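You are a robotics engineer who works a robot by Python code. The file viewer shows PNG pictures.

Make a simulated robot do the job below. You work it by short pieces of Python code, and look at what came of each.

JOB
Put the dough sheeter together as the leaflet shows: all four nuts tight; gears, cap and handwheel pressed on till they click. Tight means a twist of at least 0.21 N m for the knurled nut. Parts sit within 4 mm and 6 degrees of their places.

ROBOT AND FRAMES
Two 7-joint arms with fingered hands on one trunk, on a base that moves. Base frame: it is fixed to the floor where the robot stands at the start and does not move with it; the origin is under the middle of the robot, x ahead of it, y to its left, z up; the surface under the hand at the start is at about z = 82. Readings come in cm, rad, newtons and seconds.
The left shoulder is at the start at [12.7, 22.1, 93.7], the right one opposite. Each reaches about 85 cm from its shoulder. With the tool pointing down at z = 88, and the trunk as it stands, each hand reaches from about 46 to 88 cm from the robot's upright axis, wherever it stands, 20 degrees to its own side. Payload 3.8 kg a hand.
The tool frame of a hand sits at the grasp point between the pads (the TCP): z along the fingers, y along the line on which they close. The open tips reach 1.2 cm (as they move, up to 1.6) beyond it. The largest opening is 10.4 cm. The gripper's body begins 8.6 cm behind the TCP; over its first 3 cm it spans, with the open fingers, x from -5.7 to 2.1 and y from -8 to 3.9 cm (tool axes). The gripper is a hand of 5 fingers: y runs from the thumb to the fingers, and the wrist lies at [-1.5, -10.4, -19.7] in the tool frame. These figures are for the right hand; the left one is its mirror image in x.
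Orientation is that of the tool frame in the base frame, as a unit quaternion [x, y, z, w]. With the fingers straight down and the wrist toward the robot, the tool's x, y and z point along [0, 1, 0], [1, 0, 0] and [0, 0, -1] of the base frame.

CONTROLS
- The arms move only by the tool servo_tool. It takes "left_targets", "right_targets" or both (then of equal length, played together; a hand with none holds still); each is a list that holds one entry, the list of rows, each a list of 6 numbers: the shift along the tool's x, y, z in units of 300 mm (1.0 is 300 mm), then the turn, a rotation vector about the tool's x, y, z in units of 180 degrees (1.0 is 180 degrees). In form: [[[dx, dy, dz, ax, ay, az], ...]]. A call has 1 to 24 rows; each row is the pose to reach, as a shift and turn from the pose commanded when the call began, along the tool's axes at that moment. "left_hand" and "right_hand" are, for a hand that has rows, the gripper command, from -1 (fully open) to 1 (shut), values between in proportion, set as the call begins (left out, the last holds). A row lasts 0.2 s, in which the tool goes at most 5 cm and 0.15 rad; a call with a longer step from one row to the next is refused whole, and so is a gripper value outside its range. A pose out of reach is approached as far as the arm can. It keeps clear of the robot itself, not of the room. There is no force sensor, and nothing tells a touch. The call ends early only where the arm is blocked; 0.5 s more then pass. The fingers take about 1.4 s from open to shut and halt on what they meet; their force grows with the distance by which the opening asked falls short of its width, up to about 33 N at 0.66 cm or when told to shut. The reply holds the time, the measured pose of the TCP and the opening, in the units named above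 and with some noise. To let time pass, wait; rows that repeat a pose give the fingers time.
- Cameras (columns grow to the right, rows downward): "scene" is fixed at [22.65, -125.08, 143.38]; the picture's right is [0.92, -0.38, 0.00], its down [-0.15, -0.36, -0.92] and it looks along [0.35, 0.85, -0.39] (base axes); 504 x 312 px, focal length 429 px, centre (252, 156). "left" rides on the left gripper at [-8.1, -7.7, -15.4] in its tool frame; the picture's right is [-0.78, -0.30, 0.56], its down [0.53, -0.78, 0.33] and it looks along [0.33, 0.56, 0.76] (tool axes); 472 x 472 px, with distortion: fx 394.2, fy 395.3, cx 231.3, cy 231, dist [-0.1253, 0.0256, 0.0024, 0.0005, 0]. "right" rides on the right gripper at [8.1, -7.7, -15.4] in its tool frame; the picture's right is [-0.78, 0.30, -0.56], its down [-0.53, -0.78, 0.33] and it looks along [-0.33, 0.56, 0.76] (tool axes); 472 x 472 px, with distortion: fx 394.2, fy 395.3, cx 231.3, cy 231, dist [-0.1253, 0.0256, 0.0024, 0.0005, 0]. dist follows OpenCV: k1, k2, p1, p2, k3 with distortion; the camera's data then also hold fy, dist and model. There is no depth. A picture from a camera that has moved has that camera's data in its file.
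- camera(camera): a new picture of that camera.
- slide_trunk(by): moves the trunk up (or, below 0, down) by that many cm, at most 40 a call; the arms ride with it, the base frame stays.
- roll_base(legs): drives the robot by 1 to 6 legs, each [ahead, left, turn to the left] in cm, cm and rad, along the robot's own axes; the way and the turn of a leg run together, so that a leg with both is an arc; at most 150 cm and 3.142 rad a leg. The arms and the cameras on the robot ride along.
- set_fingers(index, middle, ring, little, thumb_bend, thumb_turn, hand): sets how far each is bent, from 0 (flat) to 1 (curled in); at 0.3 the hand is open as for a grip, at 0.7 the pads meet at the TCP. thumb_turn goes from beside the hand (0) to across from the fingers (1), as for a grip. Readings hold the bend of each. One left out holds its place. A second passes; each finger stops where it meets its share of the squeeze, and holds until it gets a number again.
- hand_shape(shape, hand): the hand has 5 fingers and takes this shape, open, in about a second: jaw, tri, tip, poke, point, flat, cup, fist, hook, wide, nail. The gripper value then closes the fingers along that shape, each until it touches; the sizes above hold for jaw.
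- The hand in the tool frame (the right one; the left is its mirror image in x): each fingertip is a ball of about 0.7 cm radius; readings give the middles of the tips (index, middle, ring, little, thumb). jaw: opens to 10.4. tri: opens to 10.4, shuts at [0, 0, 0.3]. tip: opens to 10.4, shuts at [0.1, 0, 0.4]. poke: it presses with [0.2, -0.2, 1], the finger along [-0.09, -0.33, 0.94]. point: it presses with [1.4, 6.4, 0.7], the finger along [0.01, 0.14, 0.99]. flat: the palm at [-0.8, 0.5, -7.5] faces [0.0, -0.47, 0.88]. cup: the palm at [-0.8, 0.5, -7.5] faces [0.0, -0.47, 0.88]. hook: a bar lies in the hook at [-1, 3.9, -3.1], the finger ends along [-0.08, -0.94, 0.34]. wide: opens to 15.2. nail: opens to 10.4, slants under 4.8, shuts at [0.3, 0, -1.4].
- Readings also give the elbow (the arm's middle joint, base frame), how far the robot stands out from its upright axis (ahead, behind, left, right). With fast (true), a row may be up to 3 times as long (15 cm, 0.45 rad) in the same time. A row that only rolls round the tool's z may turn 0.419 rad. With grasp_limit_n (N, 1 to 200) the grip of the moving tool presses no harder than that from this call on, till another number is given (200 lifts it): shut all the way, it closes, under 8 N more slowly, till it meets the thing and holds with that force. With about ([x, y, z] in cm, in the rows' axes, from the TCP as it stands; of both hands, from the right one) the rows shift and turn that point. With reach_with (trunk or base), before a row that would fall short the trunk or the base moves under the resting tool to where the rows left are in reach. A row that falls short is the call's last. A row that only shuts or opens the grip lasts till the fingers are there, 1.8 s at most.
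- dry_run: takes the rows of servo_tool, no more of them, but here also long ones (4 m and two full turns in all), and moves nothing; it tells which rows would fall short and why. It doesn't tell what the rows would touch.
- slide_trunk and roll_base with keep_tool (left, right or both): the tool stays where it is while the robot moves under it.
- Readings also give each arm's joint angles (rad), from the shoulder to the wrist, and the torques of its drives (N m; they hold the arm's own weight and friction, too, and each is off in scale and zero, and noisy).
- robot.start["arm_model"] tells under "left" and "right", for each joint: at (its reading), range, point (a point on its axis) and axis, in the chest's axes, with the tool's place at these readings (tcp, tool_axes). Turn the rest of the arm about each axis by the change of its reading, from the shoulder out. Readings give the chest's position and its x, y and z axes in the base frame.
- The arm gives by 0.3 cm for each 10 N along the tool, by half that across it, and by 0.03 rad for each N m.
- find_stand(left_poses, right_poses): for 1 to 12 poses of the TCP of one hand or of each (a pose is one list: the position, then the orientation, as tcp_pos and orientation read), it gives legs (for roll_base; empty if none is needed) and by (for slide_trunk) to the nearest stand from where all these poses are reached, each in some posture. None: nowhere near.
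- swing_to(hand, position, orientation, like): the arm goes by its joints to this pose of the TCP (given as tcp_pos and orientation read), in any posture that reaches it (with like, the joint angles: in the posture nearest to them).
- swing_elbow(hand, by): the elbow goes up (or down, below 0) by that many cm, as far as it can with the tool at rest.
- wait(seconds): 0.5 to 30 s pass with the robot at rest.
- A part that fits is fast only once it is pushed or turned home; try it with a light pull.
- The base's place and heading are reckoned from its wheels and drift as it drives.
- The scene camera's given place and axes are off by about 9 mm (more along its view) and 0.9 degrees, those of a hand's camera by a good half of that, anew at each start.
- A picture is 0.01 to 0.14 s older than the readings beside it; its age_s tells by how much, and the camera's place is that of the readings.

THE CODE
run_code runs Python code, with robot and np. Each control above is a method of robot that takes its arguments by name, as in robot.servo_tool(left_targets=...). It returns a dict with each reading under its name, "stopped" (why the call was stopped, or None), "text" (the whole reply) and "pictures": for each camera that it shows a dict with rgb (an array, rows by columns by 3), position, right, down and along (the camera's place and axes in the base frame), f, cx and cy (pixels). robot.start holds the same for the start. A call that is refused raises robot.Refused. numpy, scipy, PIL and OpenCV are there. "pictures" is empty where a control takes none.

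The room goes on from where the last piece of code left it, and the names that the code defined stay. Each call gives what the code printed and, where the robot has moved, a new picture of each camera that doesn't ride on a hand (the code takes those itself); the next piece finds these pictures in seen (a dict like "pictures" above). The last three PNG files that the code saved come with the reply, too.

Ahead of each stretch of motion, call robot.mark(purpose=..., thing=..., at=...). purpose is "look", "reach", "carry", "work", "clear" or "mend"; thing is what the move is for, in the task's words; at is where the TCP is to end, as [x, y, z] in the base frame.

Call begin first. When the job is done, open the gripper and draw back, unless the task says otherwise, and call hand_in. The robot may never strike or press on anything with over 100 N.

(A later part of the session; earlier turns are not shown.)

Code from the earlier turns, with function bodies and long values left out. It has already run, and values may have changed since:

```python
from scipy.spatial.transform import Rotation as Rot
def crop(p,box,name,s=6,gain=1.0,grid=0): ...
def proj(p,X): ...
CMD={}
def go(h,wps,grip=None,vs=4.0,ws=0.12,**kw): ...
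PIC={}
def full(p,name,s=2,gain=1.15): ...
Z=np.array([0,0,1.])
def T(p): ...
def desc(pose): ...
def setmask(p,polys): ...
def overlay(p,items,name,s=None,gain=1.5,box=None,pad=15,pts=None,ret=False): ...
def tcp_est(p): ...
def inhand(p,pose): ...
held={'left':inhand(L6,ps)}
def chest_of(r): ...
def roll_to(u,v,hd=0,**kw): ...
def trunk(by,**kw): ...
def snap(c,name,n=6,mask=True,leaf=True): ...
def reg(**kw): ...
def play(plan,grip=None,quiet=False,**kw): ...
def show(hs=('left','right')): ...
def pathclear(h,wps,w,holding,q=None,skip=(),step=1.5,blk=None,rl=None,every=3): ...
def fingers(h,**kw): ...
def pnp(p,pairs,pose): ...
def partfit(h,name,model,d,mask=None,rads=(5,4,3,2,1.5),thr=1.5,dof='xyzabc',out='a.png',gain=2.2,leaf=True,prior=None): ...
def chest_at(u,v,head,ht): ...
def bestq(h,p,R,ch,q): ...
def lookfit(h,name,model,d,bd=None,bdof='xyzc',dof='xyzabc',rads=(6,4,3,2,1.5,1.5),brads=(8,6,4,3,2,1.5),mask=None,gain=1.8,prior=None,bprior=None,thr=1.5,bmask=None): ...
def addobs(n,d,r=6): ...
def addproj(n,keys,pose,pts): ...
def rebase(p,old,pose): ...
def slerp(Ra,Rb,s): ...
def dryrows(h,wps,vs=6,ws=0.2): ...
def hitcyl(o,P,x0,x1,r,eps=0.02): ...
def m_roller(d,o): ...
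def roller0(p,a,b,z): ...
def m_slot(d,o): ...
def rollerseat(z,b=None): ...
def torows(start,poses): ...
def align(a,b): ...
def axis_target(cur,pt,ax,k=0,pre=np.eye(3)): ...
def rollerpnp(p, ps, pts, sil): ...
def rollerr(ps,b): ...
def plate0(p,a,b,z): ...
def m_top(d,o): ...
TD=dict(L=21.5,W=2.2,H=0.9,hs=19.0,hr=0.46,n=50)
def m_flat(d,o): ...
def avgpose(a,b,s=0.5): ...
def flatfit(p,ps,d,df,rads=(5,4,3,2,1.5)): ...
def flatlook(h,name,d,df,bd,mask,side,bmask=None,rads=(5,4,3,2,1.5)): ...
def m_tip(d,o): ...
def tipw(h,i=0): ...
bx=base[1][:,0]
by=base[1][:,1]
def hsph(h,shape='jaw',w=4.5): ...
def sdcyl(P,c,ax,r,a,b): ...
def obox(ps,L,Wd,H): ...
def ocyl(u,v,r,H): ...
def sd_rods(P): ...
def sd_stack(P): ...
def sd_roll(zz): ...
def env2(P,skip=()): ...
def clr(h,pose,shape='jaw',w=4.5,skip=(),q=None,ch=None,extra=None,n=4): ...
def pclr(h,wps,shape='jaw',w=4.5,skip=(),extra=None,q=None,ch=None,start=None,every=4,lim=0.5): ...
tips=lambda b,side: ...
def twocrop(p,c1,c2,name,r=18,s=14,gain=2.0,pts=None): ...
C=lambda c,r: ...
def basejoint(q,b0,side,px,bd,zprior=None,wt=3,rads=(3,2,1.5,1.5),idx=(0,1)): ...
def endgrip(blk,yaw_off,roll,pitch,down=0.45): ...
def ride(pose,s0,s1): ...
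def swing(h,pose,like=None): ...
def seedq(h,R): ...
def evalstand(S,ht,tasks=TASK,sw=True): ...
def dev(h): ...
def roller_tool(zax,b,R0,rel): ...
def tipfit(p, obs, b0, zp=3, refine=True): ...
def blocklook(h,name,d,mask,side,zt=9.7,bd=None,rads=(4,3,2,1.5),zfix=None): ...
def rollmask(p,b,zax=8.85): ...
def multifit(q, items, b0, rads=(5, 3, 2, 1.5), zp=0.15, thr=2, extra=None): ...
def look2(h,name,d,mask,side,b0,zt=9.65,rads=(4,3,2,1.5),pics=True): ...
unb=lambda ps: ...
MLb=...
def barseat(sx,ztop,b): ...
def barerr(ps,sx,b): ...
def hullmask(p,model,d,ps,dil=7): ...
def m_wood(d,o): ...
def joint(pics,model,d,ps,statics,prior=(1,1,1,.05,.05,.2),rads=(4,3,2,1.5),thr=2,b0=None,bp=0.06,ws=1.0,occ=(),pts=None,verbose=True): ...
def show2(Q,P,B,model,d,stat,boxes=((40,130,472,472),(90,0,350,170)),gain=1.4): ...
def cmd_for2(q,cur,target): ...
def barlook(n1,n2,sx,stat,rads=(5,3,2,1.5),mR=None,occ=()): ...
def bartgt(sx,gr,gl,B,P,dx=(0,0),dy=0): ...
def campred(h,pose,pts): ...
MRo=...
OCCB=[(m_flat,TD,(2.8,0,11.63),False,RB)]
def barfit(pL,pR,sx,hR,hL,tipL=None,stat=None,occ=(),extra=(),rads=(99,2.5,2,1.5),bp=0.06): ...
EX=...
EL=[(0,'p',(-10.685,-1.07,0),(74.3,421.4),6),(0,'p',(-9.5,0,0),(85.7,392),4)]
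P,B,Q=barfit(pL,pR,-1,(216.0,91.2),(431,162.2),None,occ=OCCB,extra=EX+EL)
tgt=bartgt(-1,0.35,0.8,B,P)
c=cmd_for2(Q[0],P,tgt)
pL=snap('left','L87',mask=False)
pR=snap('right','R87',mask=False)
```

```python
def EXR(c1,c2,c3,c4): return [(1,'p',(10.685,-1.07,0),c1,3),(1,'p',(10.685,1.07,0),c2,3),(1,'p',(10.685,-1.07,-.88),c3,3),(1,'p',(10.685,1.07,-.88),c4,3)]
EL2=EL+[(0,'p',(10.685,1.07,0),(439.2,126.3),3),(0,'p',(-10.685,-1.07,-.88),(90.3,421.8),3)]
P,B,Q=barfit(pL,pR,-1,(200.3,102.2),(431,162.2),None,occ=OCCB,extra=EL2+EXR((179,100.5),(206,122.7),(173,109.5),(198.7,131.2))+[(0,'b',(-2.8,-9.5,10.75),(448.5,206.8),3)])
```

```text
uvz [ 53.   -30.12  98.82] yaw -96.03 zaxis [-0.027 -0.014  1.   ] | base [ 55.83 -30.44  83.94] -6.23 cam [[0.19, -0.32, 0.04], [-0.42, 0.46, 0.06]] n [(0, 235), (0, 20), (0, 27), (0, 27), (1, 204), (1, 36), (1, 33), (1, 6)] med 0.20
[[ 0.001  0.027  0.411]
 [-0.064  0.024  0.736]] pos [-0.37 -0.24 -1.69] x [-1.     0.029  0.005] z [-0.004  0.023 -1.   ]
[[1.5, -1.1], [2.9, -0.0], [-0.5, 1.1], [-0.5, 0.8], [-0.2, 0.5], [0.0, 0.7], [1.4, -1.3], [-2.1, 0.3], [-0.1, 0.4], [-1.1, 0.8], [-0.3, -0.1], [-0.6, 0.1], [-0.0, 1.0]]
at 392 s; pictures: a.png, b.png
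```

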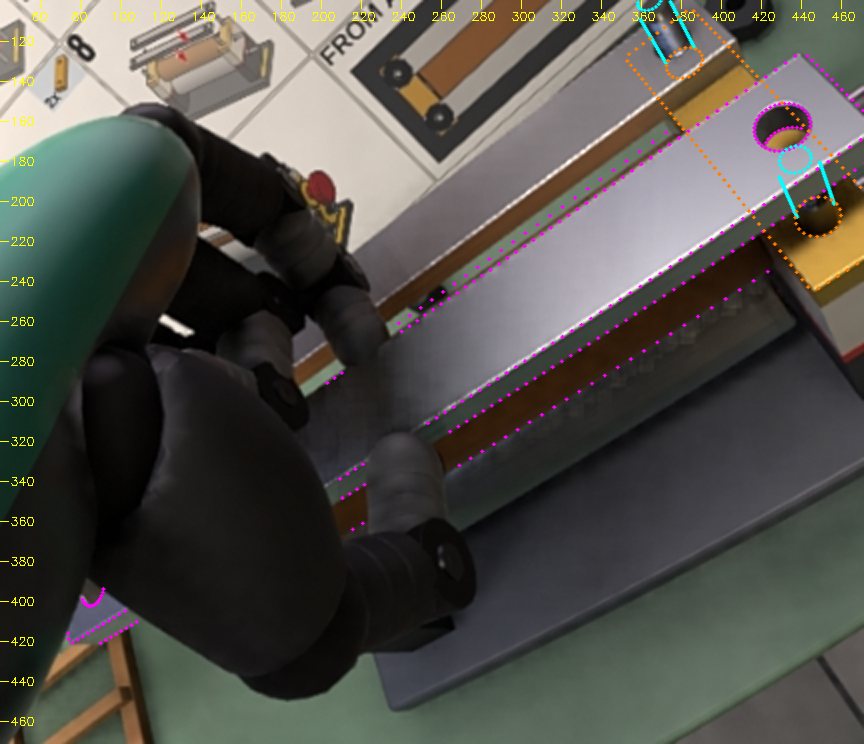

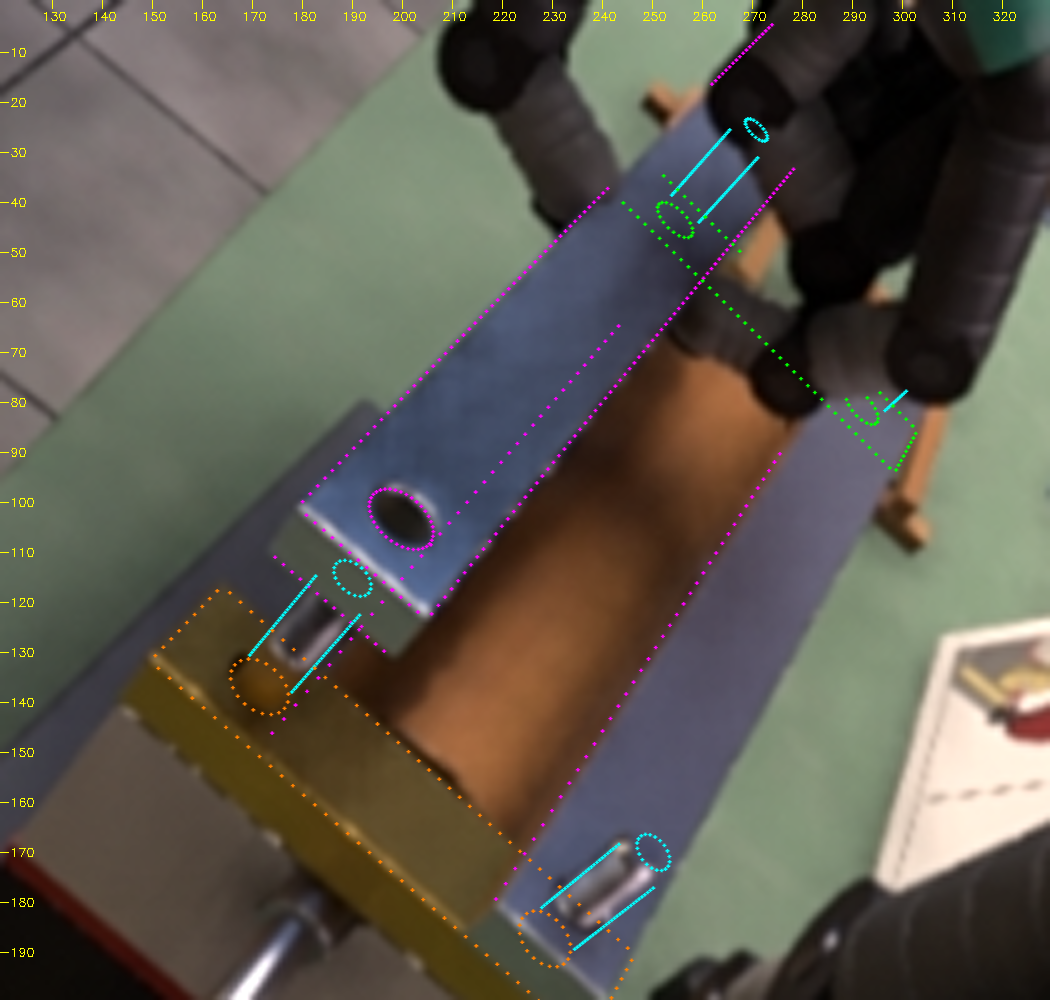

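```python
tgt=bartgt(-1,-0.85,-0.6,B,P); c=cmd_for2(Q[0],P,tgt); print(desc(c),desc(CMD['left']))
go('left',[(c[0],c[1],0.3)],ws=0.03); print(dev('left'))
pL=snap('left','L88',mask=False); pR=snap('right','R88',mask=False); setmask(pL,MLb); setmask(pR,MRo)
crop(pR,(155,85,255,195),'a.png',8,1.8,grid=5); crop(pL,(365,100,472,235),'b.png',8,1.5,grid=5); crop(pL,(55,370,155,440),'c.png',9,2.5,grid=5)
```

```text
uvz [ 53.34 -29.78  95.63] yaw 81.56 zaxis [ 0.043 -0.002 -0.999] uvz [ 53.31 -29.74  96.92] yaw 81.75 zaxis [ 0.044  0.002 -0.999]
left uvz [ 53.4  -29.57  95.76] d [0.06 0.2  0.13] drot [-0.1 -0.1 -0.4] yaw -8.8 z [ 0.04 -0.   -1.  ] w 1.49 q [ 1.85  0.47 -1.64  2.15  1.   -1.71  1.86] elb [ 54.   4. 117.] t 393.2
[0.05796875 0.20283809 0.13459002]
L88 leaf pts 19
R88 leaf pts 12
at 393 s; pictures: scene, a.png, b.png, c.png
```

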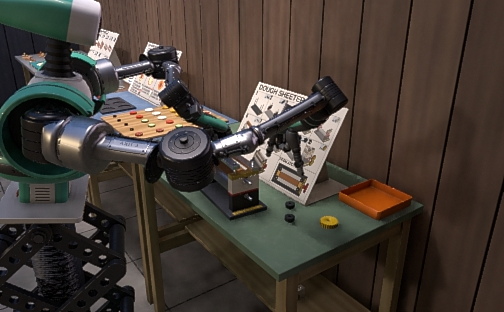

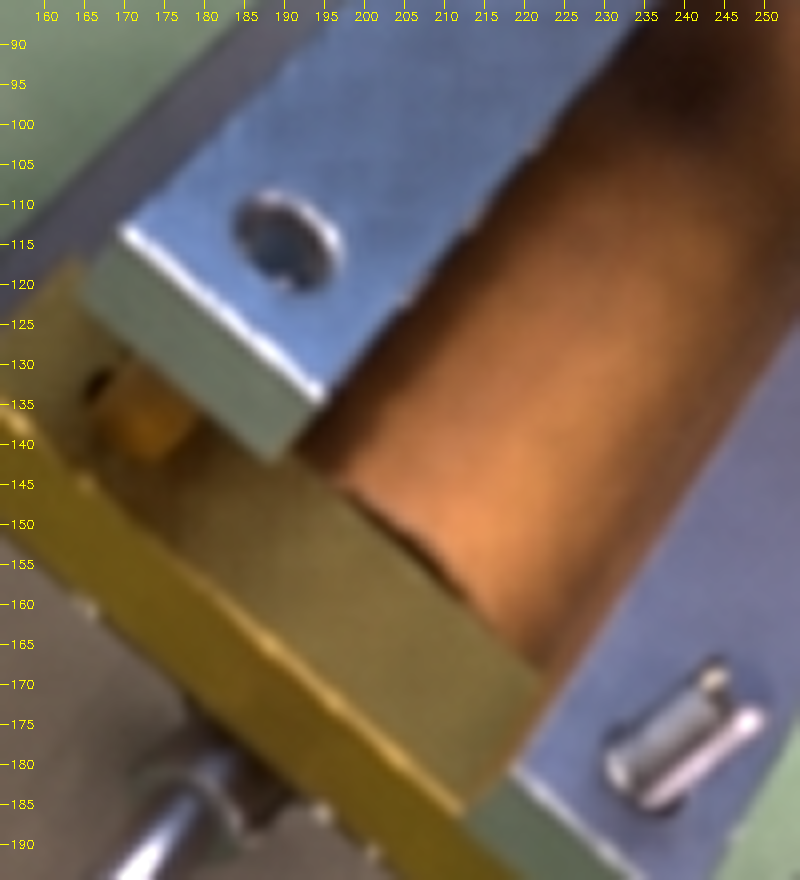

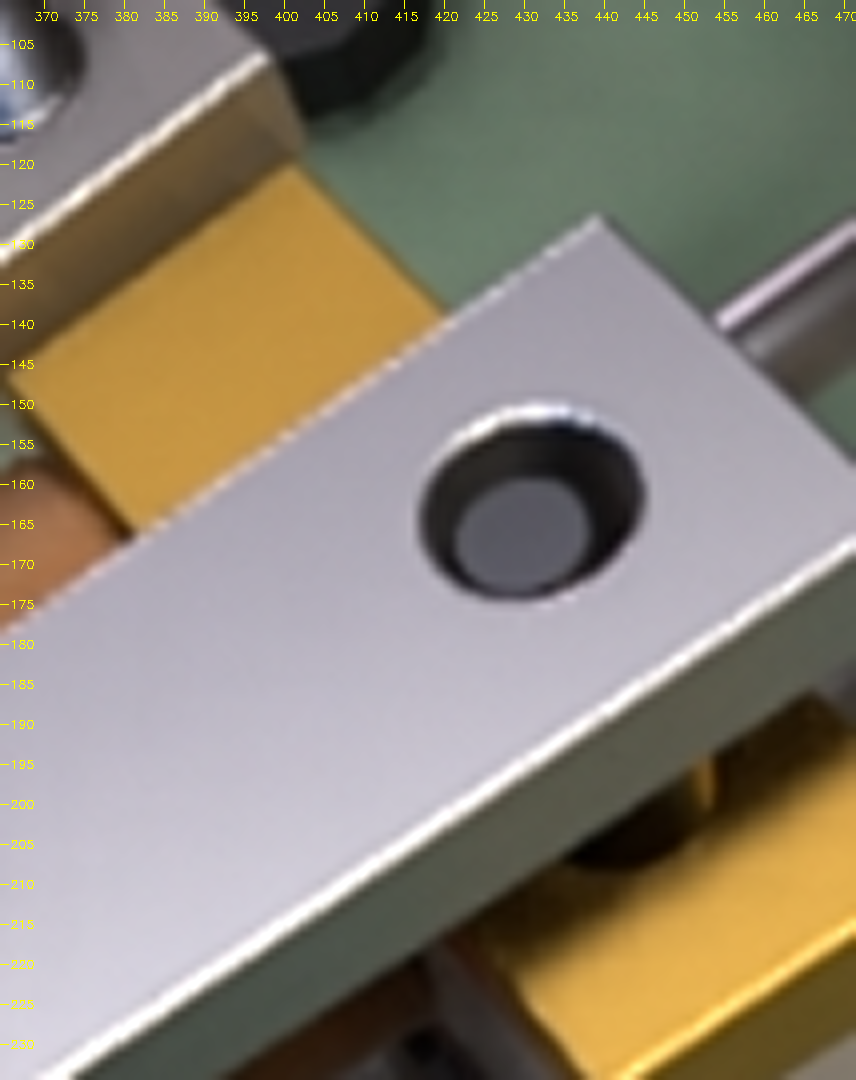

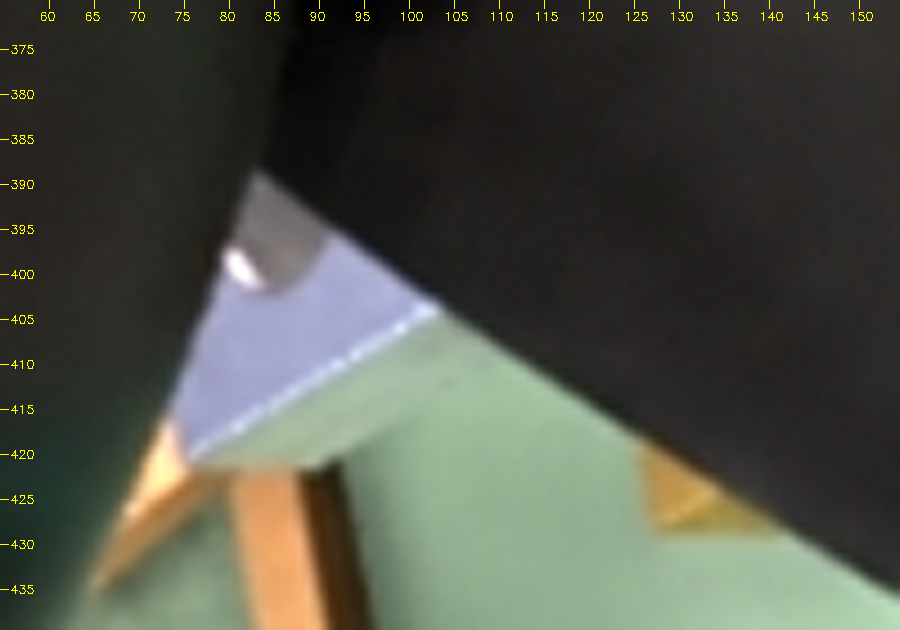

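```python
P,B,Q=barfit(pL,pR,-1,(190.5,114.5),(431,162.2),(429.7,166.6),occ=OCCB,extra=EL2+EXR((169.3,112.7),(195.3,134.2),(164,121.3),(188,142.5)))
P2,B2,Q2=barfit(pL,pR,-1,(190.5,114.5),(431,162.2),(429.7,166.6),occ=OCCB,extra=EL2+EXR((169.3,112.7),(195.3,134.2),(164,121.3),(188,142.5)),rads=(99,))
held['left']=inhand(Q[0],P)
```

```text
uvz [ 53.23 -30.25  97.44] yaw -95.98 zaxis [-0.053 -0.025  0.998] | base [ 56.05 -30.45  83.51] -6.27 cam [[0.26, -0.29, -0.01], [-0.09, 0.25, 0.01]] n [(0, 230), (0, 16), (0, 25), (0, 4), (0, 47), (1, 243), (1, 23), (1, 1)] med 0.21
[[ 0.071 -0.084 -0.658]
 [-0.025 -0.093 -0.084]] pos [-0.44 -0.16 -1.55] x [-0.999  0.039  0.026] z [-0.027 -0.009 -1.   ]
[[0.2, 0.0], [0.0, 1.0], [-0.6, 1.0], [-0.3, 0.9], [0.0, 1.8], [-0.0, 0.5], [-0.1, 0.4], [0.9, -0.5], [-2.2, -0.1], [-0.0, 1.1], [-0.9, 0.9], [-0.2, 0.4], [0.4, -0.2]]
uvz [ 53.26 -30.34  97.49] yaw -95.39 zaxis [-0.044 -0.039  0.998] | base [ 56.13 -30.53  83.41] -5.79 cam [[0.27, -0.23, 0.22], [0.29, -0.06, 0.0]] n [] med 0.26
[[ 0.028 -0.051 -0.628]
 [-0.107 -0.069  0.181]] pos [-0.52 -0.07 -1.43] x [-0.998  0.049  0.043] z [-0.043 -0.002 -0.999]
[[0.4, -0.0], [0.0, 0.1], [-0.4, 0.2], [-0.3, -0.1], [0.2, 0.1], [0.3, 0.2], [0.5, -0.2], [0.4, -0.3], [-2.0, -0.2], [0.3, 0.5], [-0.8, 0.0], [0.2, -0.4], [0.6, -1.2]]
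at 393 s; pictures: a.png, b.png
```

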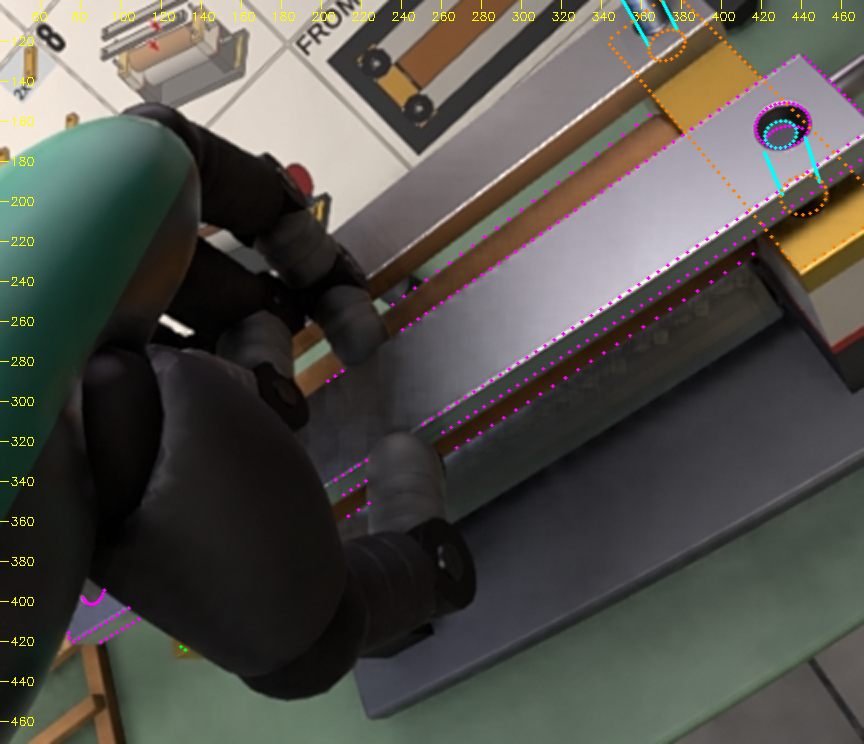

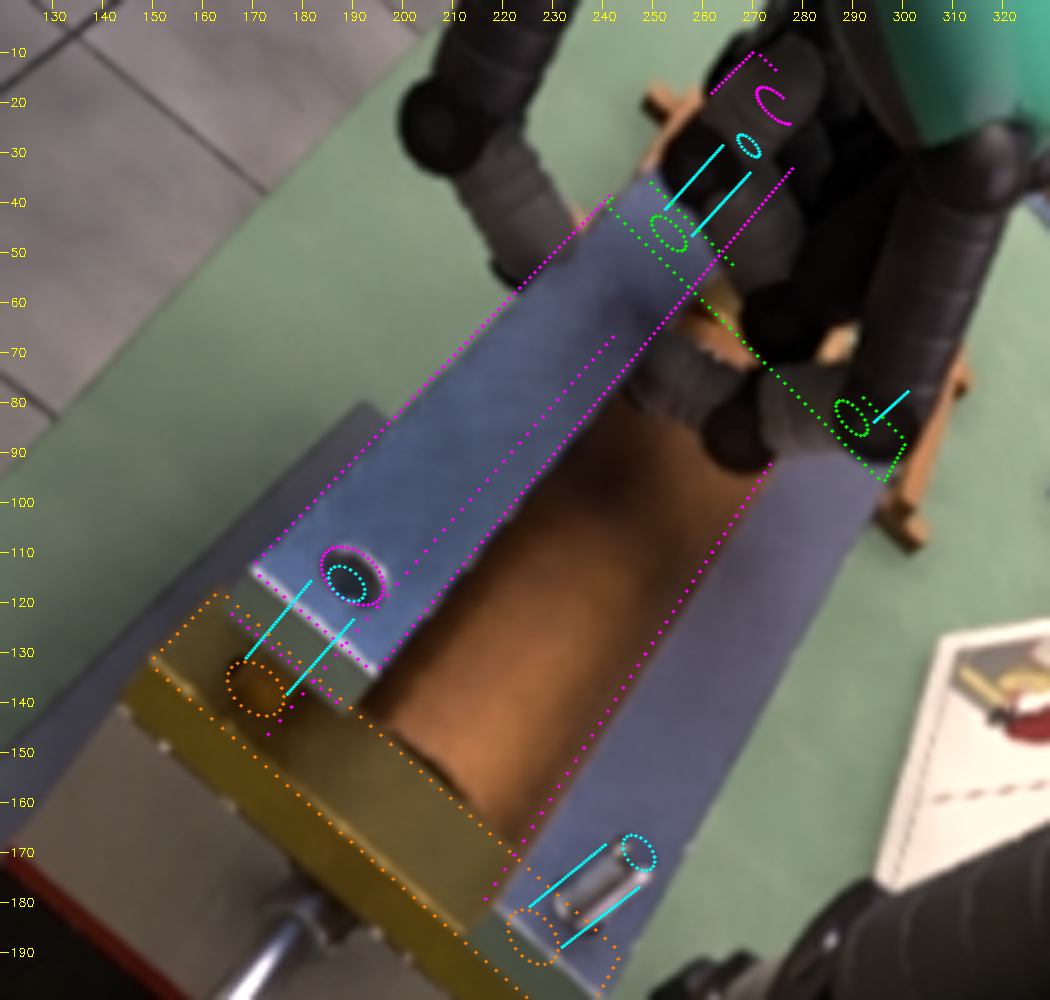

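```python
cp,cR=CMD['left']
dR=Rot.from_rotvec(bx*np.radians(-0.9)).as_matrix()
# check that this lowers the left end
print((dR@(by*9.5))[2])
c=(cp-bx*0.03+by*0.07-Z*0.75,dR@cR)
go('left',[(c[0],c[1],0.3)],ws=0.03); print(dev('left'))
pL=snap('left','L89',mask=False); pR=snap('right','R89',mask=False); setmask(pL,MLb); setmask(pR,MRo)
crop(pR,(150,90,250,195),'a.png',8,1.8,grid=5); crop(pL,(365,100,472,235),'b.png',8,1.5,grid=5); crop(pL,(55,370,155,440),'c.png',9,2.5,grid=5)
```

```text
-0.14921951446229645
left uvz [ 53.27 -29.49  95.06] d [-0.04  0.21  0.18] drot [ 0.2  0.1 -0.4] yaw -8.8 z [ 0.04 -0.01 -1.  ] w 1.49 q [ 1.84  0.48 -1.65  2.16  0.98 -1.7   1.87] elb [ 54.   4. 117.] t 394.1
[-0.04491811  0.21010478  0.18459002]
L89 leaf pts 16
R89 leaf pts 12
at 394 s; pictures: scene, a.png, b.png, c.png
```

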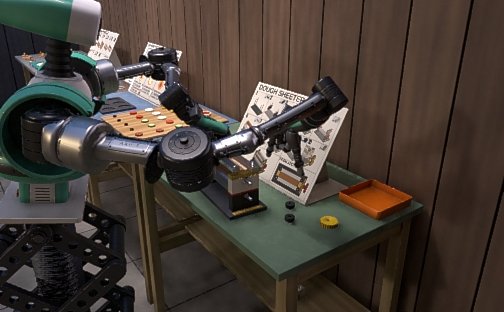

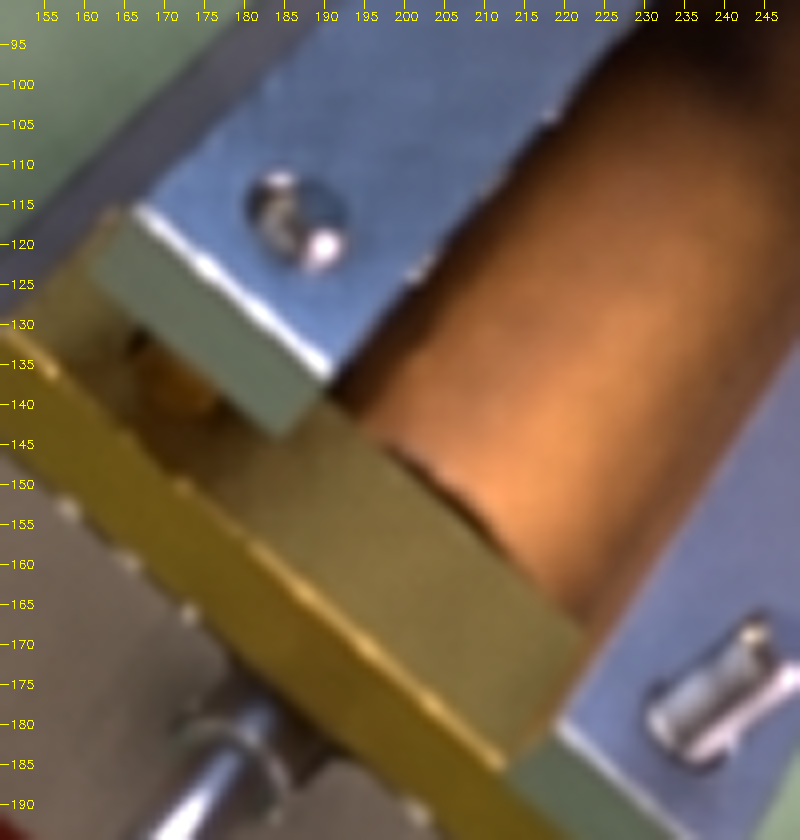

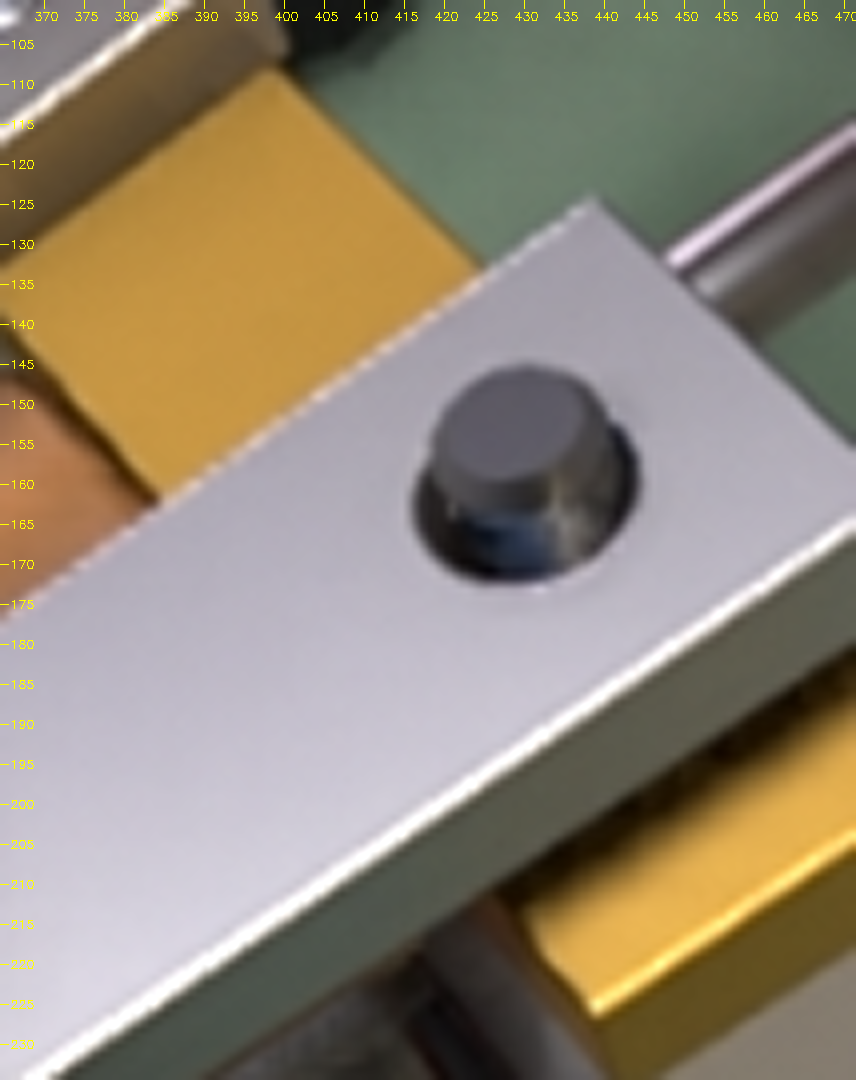

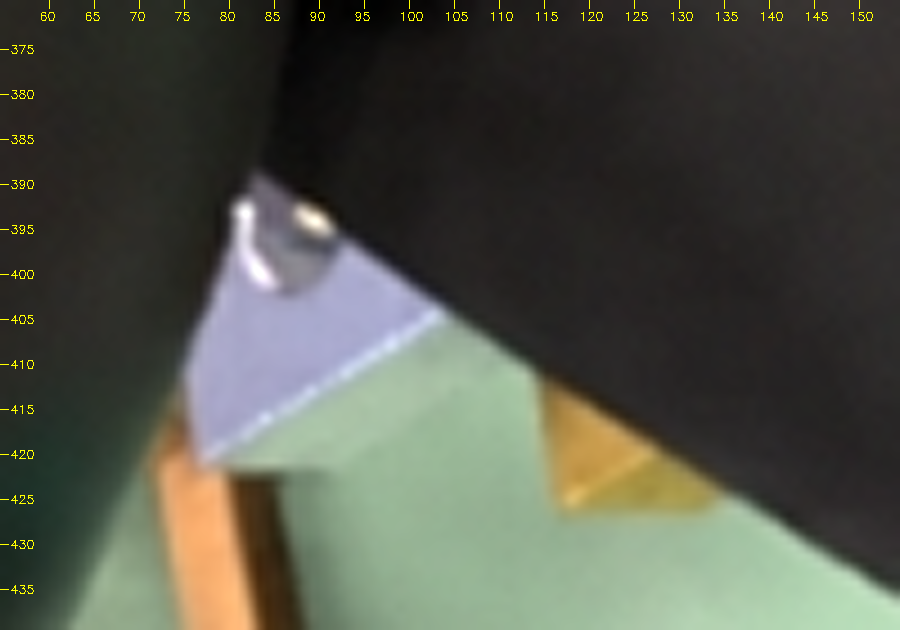

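```python
EL3=[(0,'p',(-10.685,-1.07,0),(76.2,421.6),6),(0,'p',(-9.5,0,0),(87.3,392.2),4),(0,'p',(10.685,1.07,0),(438.5,124),3)]
for rd in [(99,2.5,2,1.5),(99,)]:
    P,B,Q=barfit(pL,pR,-1,(186.7,117.3),(430.3,159.8),(428.2,152.2),occ=OCCB,extra=EL3+EXR((165.5,115),(191.3,137),(160.3,123.5),(184.3,144.5))+[(0,'b',(-4.17,10.57,10.75),(116.8,426.3),2)],rads=rd)
```

```text
uvz [ 53.15 -30.3   96.71] yaw -96.00 zaxis [-0.022 -0.004  1.   ] | base [ 55.99 -30.62  83.51] -6.05 cam [[0.34, -0.85, -0.11], [-0.1, 0.17, 0.01]] n [(0, 238), (0, 20), (0, 22), (0, 8), (0, 20), (1, 252), (1, 15), (1, 2)] med 0.17
[[-0.028  0.019 -1.162]
 [-0.043  0.018 -1.045]] pos [-0.4  -0.23 -1.69] x [-1.     0.031 -0.004] z [ 0.004  0.016 -1.   ]
[[0.2, -0.0], [0.2, 1.0], [-0.5, 0.8], [-0.0, 1.1], [0.0, 3.6], [-0.0, 0.4], [0.1, 0.6], [1.7, -1.6], [0.6, 1.0], [-0.8, 0.5], [0.0, 0.2], [-0.1, 0.0], [-0.4, -0.0]]
uvz [ 53.24 -30.02  96.54] yaw -95.77 zaxis [-0.031 -0.007  1.   ] | base [ 56.1  -30.38  83.35] -5.66 cam [[0.03, -0.06, 0.06], [0.11, 0.14, 0.07]] n [] med 0.27
[[-0.072  0.083 -1.204]
 [-0.038  0.082 -1.009]] pos [-0.51 -0.09 -1.5 ] x [-0.999  0.047  0.025] z [-0.024  0.011 -1.   ]
[[0.5, 0.0], [0.1, -0.0], [-0.6, 0.2], [-0.4, 0.0], [0.2, 0.2], [-0.1, 0.1], [0.3, -0.1], [0.5, -0.9], [0.7, 0.6], [-0.9, -0.4], [0.3, -0.3], [0.1, -0.9], [0.3, -0.3]]
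at 394 s; pictures: a.png, b.png
```

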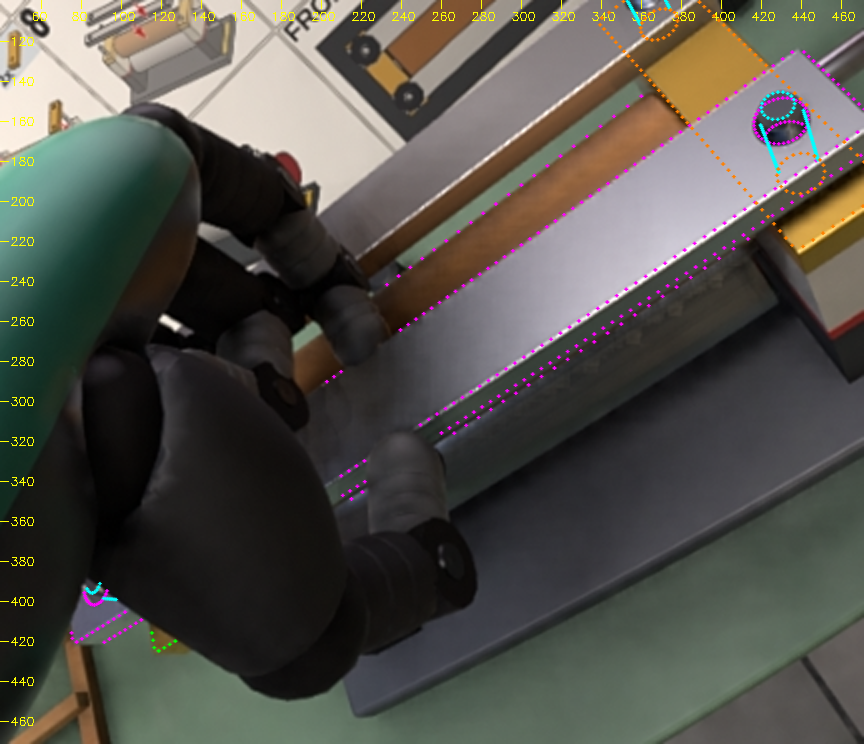

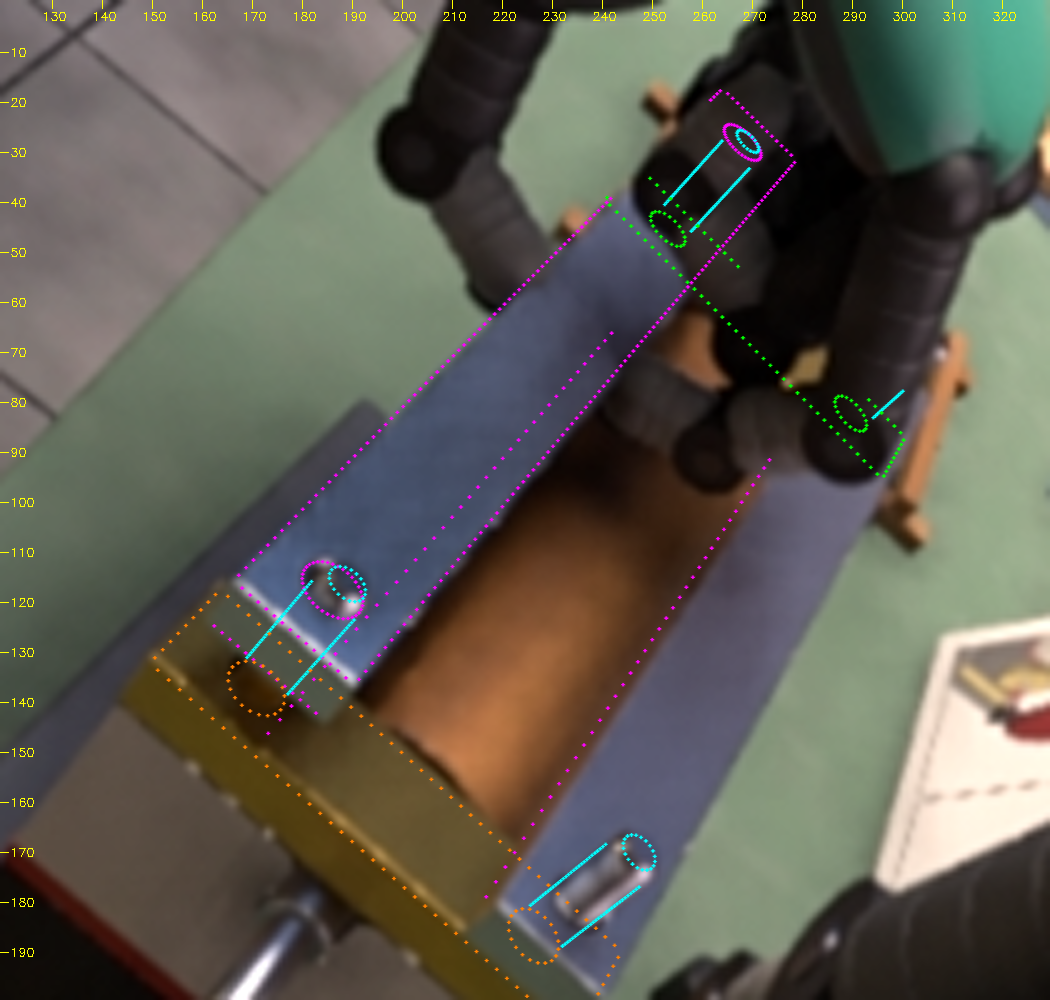

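```python
cp,cR=CMD['left']
c1=(cp+bx*0.04-by*0.03,cR); c2=(c1[0]-Z*0.7,cR)
go('left',[(c1[0],cR,0.3),(c2[0],cR,0.25)],ws=0.03); print(dev('left'))
pL=snap('left','L90',mask=False); pR=snap('right','R90',mask=False); setmask(pL,MLb); setmask(pR,MRo)
crop(pR,(145,90,250,195),'a.png',8,1.8,grid=5); crop(pL,(365,100,472,235),'b.png',8,1.5,grid=5); crop(pL,(55,370,155,440),'c.png',9,2.5,grid=5)
```

```text
left uvz [ 53.23 -29.53  94.74] d [-0.12  0.2   0.56] drot [ 0.2  0.1 -0.2] yaw -8.6 z [ 0.04 -0.01 -1.  ] w 1.51 q [ 1.83  0.48 -1.66  2.16  0.97 -1.7   1.87] elb [ 55.   4. 117.] t 395.0
[-0.12192361  0.20217802  0.56459002]
L90 leaf pts 15
R90 leaf pts 12
at 395 s; pictures: scene, a.png, b.png, c.png
```

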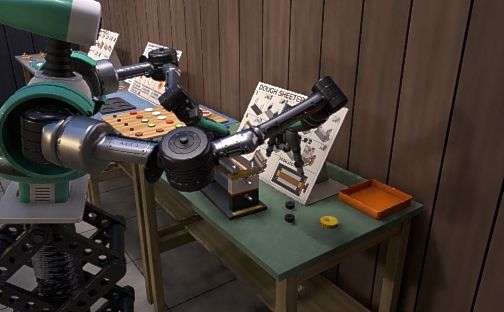

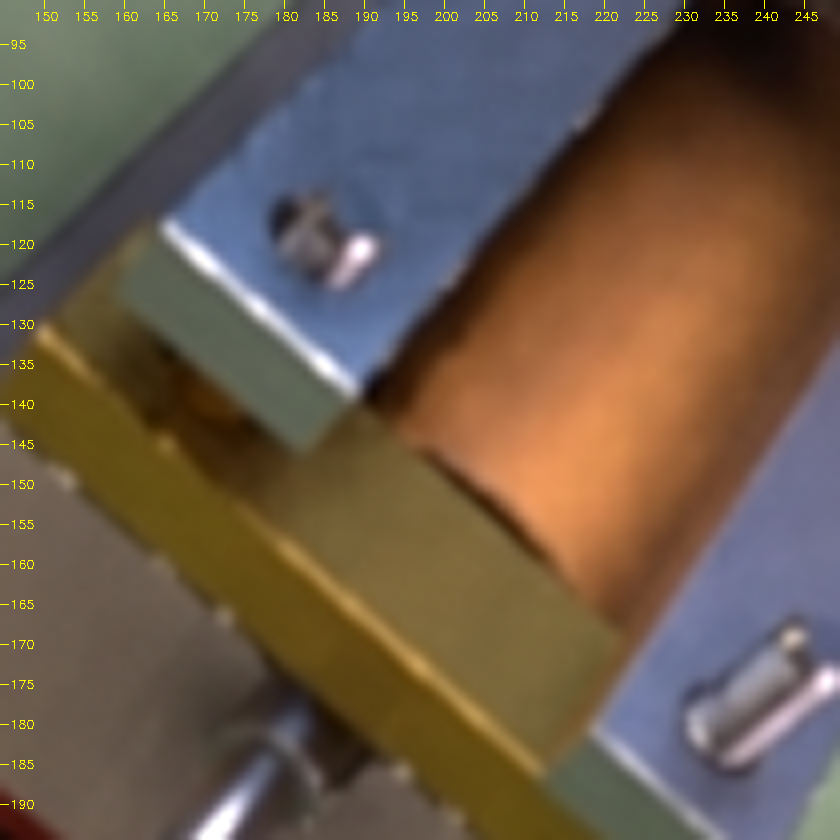

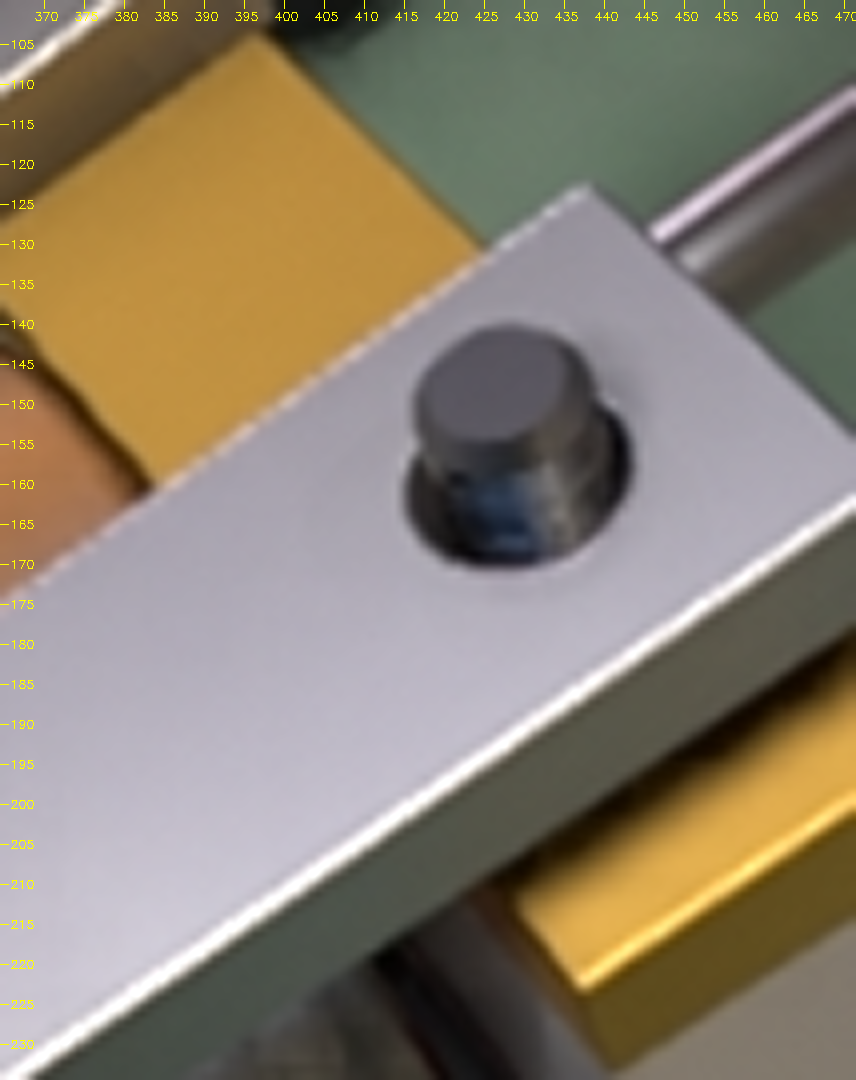

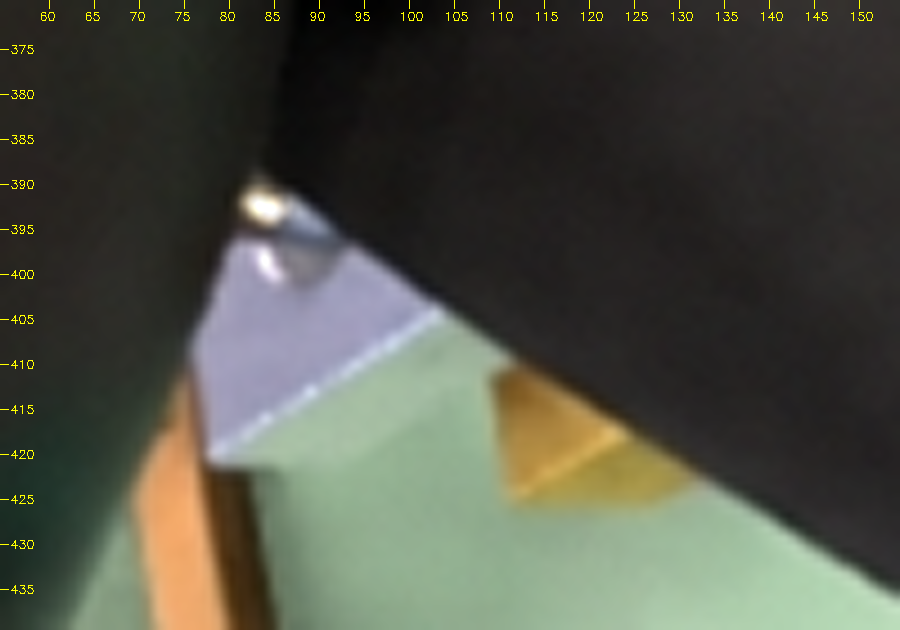

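```python
EL3=[(0,'p',(-10.685,-1.07,0),(77.2,421.3),6),(0,'p',(10.685,1.07,0),(437.8,122),3)]
for rd in [(99,2.5,2,1.5),(99,)]:
    P,B,Q=barfit(pL,pR,-1,(185,119.2),(429.3,158.0),(427.2,147.3),occ=OCCB,extra=EL3+EXR((164.3,116.8),(190,139.2),(159,125.5),(182.5,146.2))+[(0,'b',(-4.17,10.57,10.75),(111.2,425.3),2)],rads=rd)
crop(pL,(405,130,455,180),'a.png',20,1.8,grid=5); crop(pR,(170,105,200,135),'b.png',30,1.8,grid=5)
print(T(tcp_est(PIC['L89'])[0]),T(tcp_est(PIC['L90'])[0]))
```

```text
uvz [ 53.19 -30.03  96.3 ] yaw -96.16 zaxis [-0.037  0.007  0.999] | base [ 56.   -30.41  83.5 ] -6.13 cam [[0.12, -0.26, -0.04], [-0.12, 0.32, -0.16]] n [(0, 229), (0, 21), (0, 20), (0, 7), (0, 20), (1, 247), (1, 14)] med 0.21
[[-0.01   0.07  -1.467]
 [-0.     0.07  -1.53 ]] pos [-0.44 -0.14 -1.6 ] x [-0.999  0.038  0.001] z [-0.001  0.001 -1.   ]
[[-0.0, 0.0], [0.4, 1.0], [-0.8, 1.1], [-0.0, 1.2], [-0.0, 1.4], [0.5, 0.0], [1.0, -0.8], [-0.2, 1.5], [-1.3, 0.1], [-0.4, 0.6], [0.1, 0.3], [-0.3, 0.6]]
uvz [ 53.2  -30.05  96.26] yaw -95.66 zaxis [-0.008  0.003  1.   ] | base [ 56.05 -30.42  83.41] -5.70 cam [[0.03, -0.07, 0.08], [0.11, 0.05, 0.03]] n [] med 0.31
[[-0.06   0.088 -1.432]
 [-0.074  0.088 -1.481]] pos [-0.5  -0.07 -1.52] x [-0.999  0.047  0.013] z [-0.012  0.031 -0.999]
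[[0.3, -0.0], [0.0, 0.0], [-0.4, 0.3], [-0.2, 0.1], [0.1, 0.1], [-0.0, 0.0], [0.4, -0.7], [0.7, 0.7], [-1.1, -0.6], [0.3, -0.6], [0.2, -0.7], [0.4, -0.2]]
[ 53.50399381 -29.45277281  95.04205122] [ 53.45586228 -29.48063292  94.72275497]
at 395 s; pictures: a.png, b.png
```

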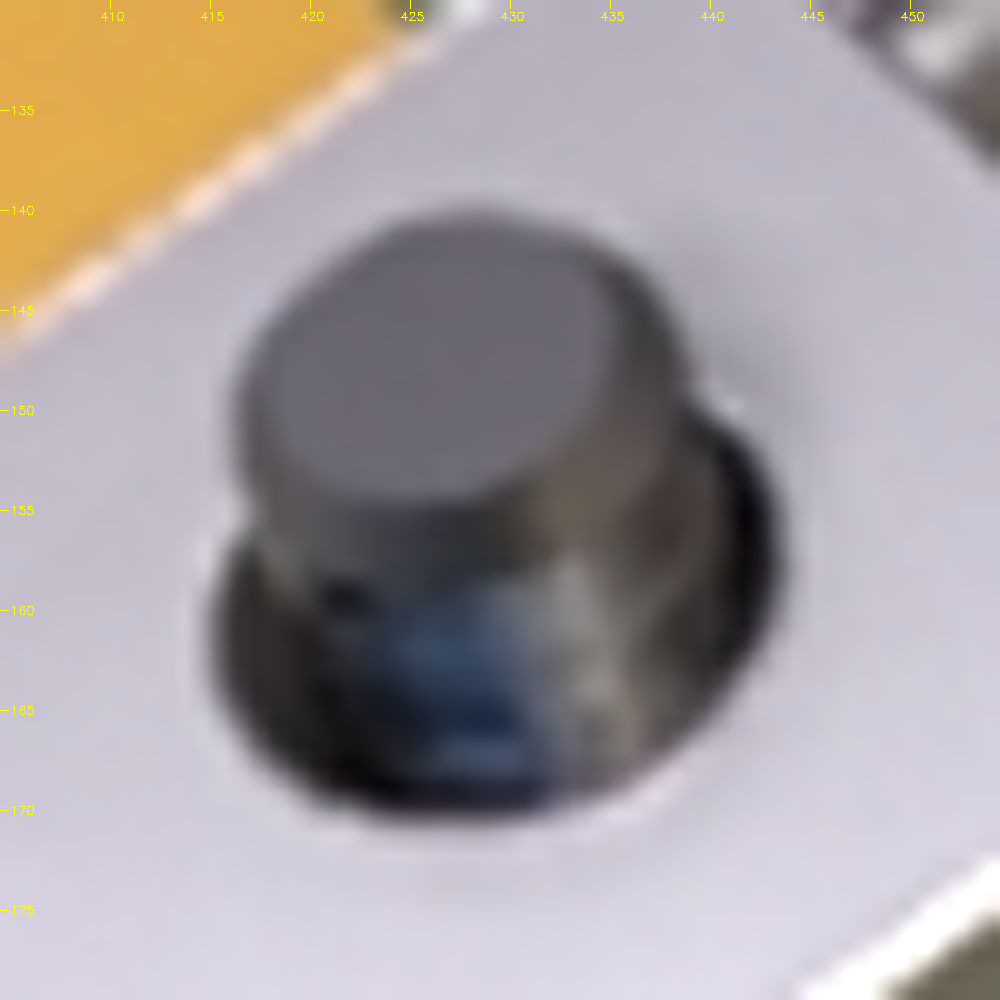

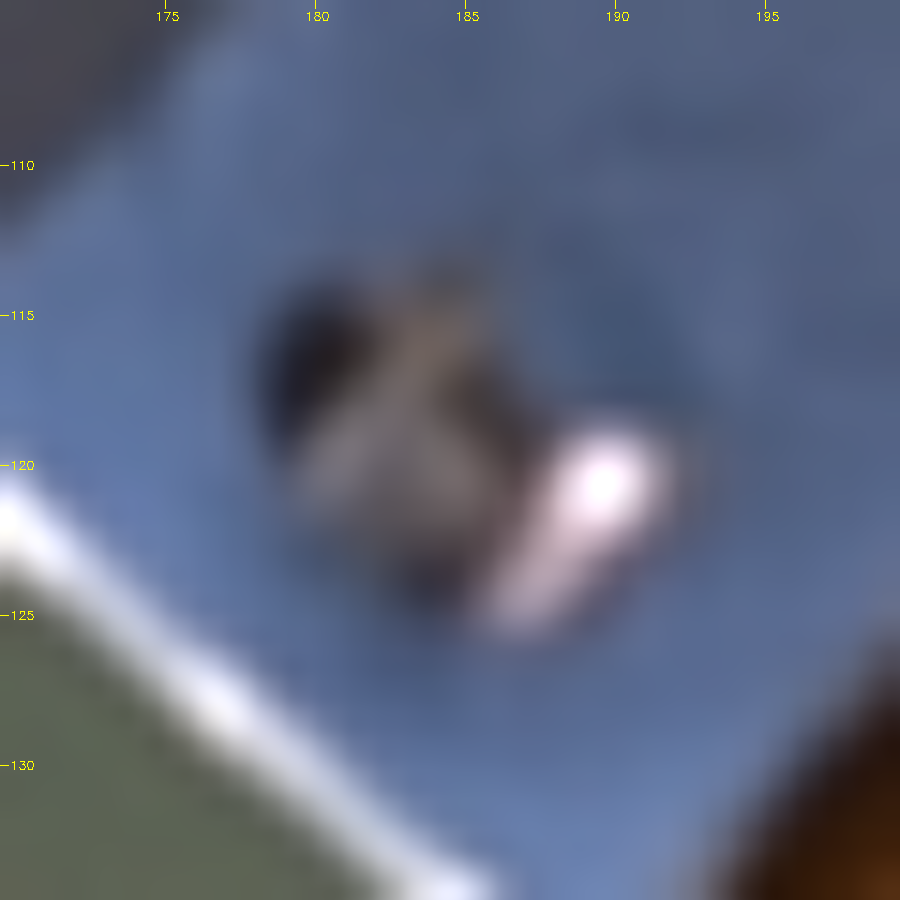

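```python
t,R=tcp_est(pL)
for dz in (0,-0.5,-0.9,-1.2):
    print(dz,clr('left',(t+Z*dz,R),'nail',1.5,n=5))
S=hsph('left','nail',1.5); print(np.c_[S[S[:,2]>-4.5]].round(2))
full(pR,'a.png',2,1.6)
```

```text
0 [(1.2, 'wood', 'tip'), (1.6, 'barB', 'finger'), (3.9, 'rods', 'curled'), (4.6, 'stack', 'curled'), (5.9, 'steel', 'tip')]
-0.5 [(0.7, 'wood', 'tip'), (1.2, 'barB', 'finger'), (3.7, 'rods', 'curled'), (4.2, 'stack', 'curled'), (5.4, 'steel', 'tip')]
-0.9 [(0.3, 'wood', 'tip'), (0.9, 'barB', 'finger'), (3.6, 'rods', 'curled'), (4.0, 'stack', 'curled'), (5.0, 'steel', 'tip')]
-1.2 [(0.1, 'wood', 'tip'), (0.7, 'barB', 'finger'), (3.5, 'rods', 'curled'), (3.8, 'stack', 'curled'), (4.7, 'steel', 'tip')]
[[-0.5   3.55 -3.7   0.9   1.  ]
 [-0.5   3.23 -2.4   0.85  1.  ]
 [-0.5   1.45 -1.45  0.75  4.  ]
 [ 1.1   2.5  -4.3   0.95  2.  ]
 [ 1.1   1.9  -2.4   0.95  2.  ]
 [ 1.1   0.2  -3.    0.85  2.  ]
 [ 2.7   1.9  -2.8   0.95  2.  ]
 [ 2.7   0.2  -3.4   0.85  2.  ]
 [ 4.2   1.9  -3.6   0.95  2.  ]
 [ 4.2   0.2  -4.2   0.85  2.  ]
 [-0.   -2.44 -3.    1.    3.  ]
 [-0.   -1.45 -1.45  0.8   4.  ]]
at 395 s; pictures: a.png
```

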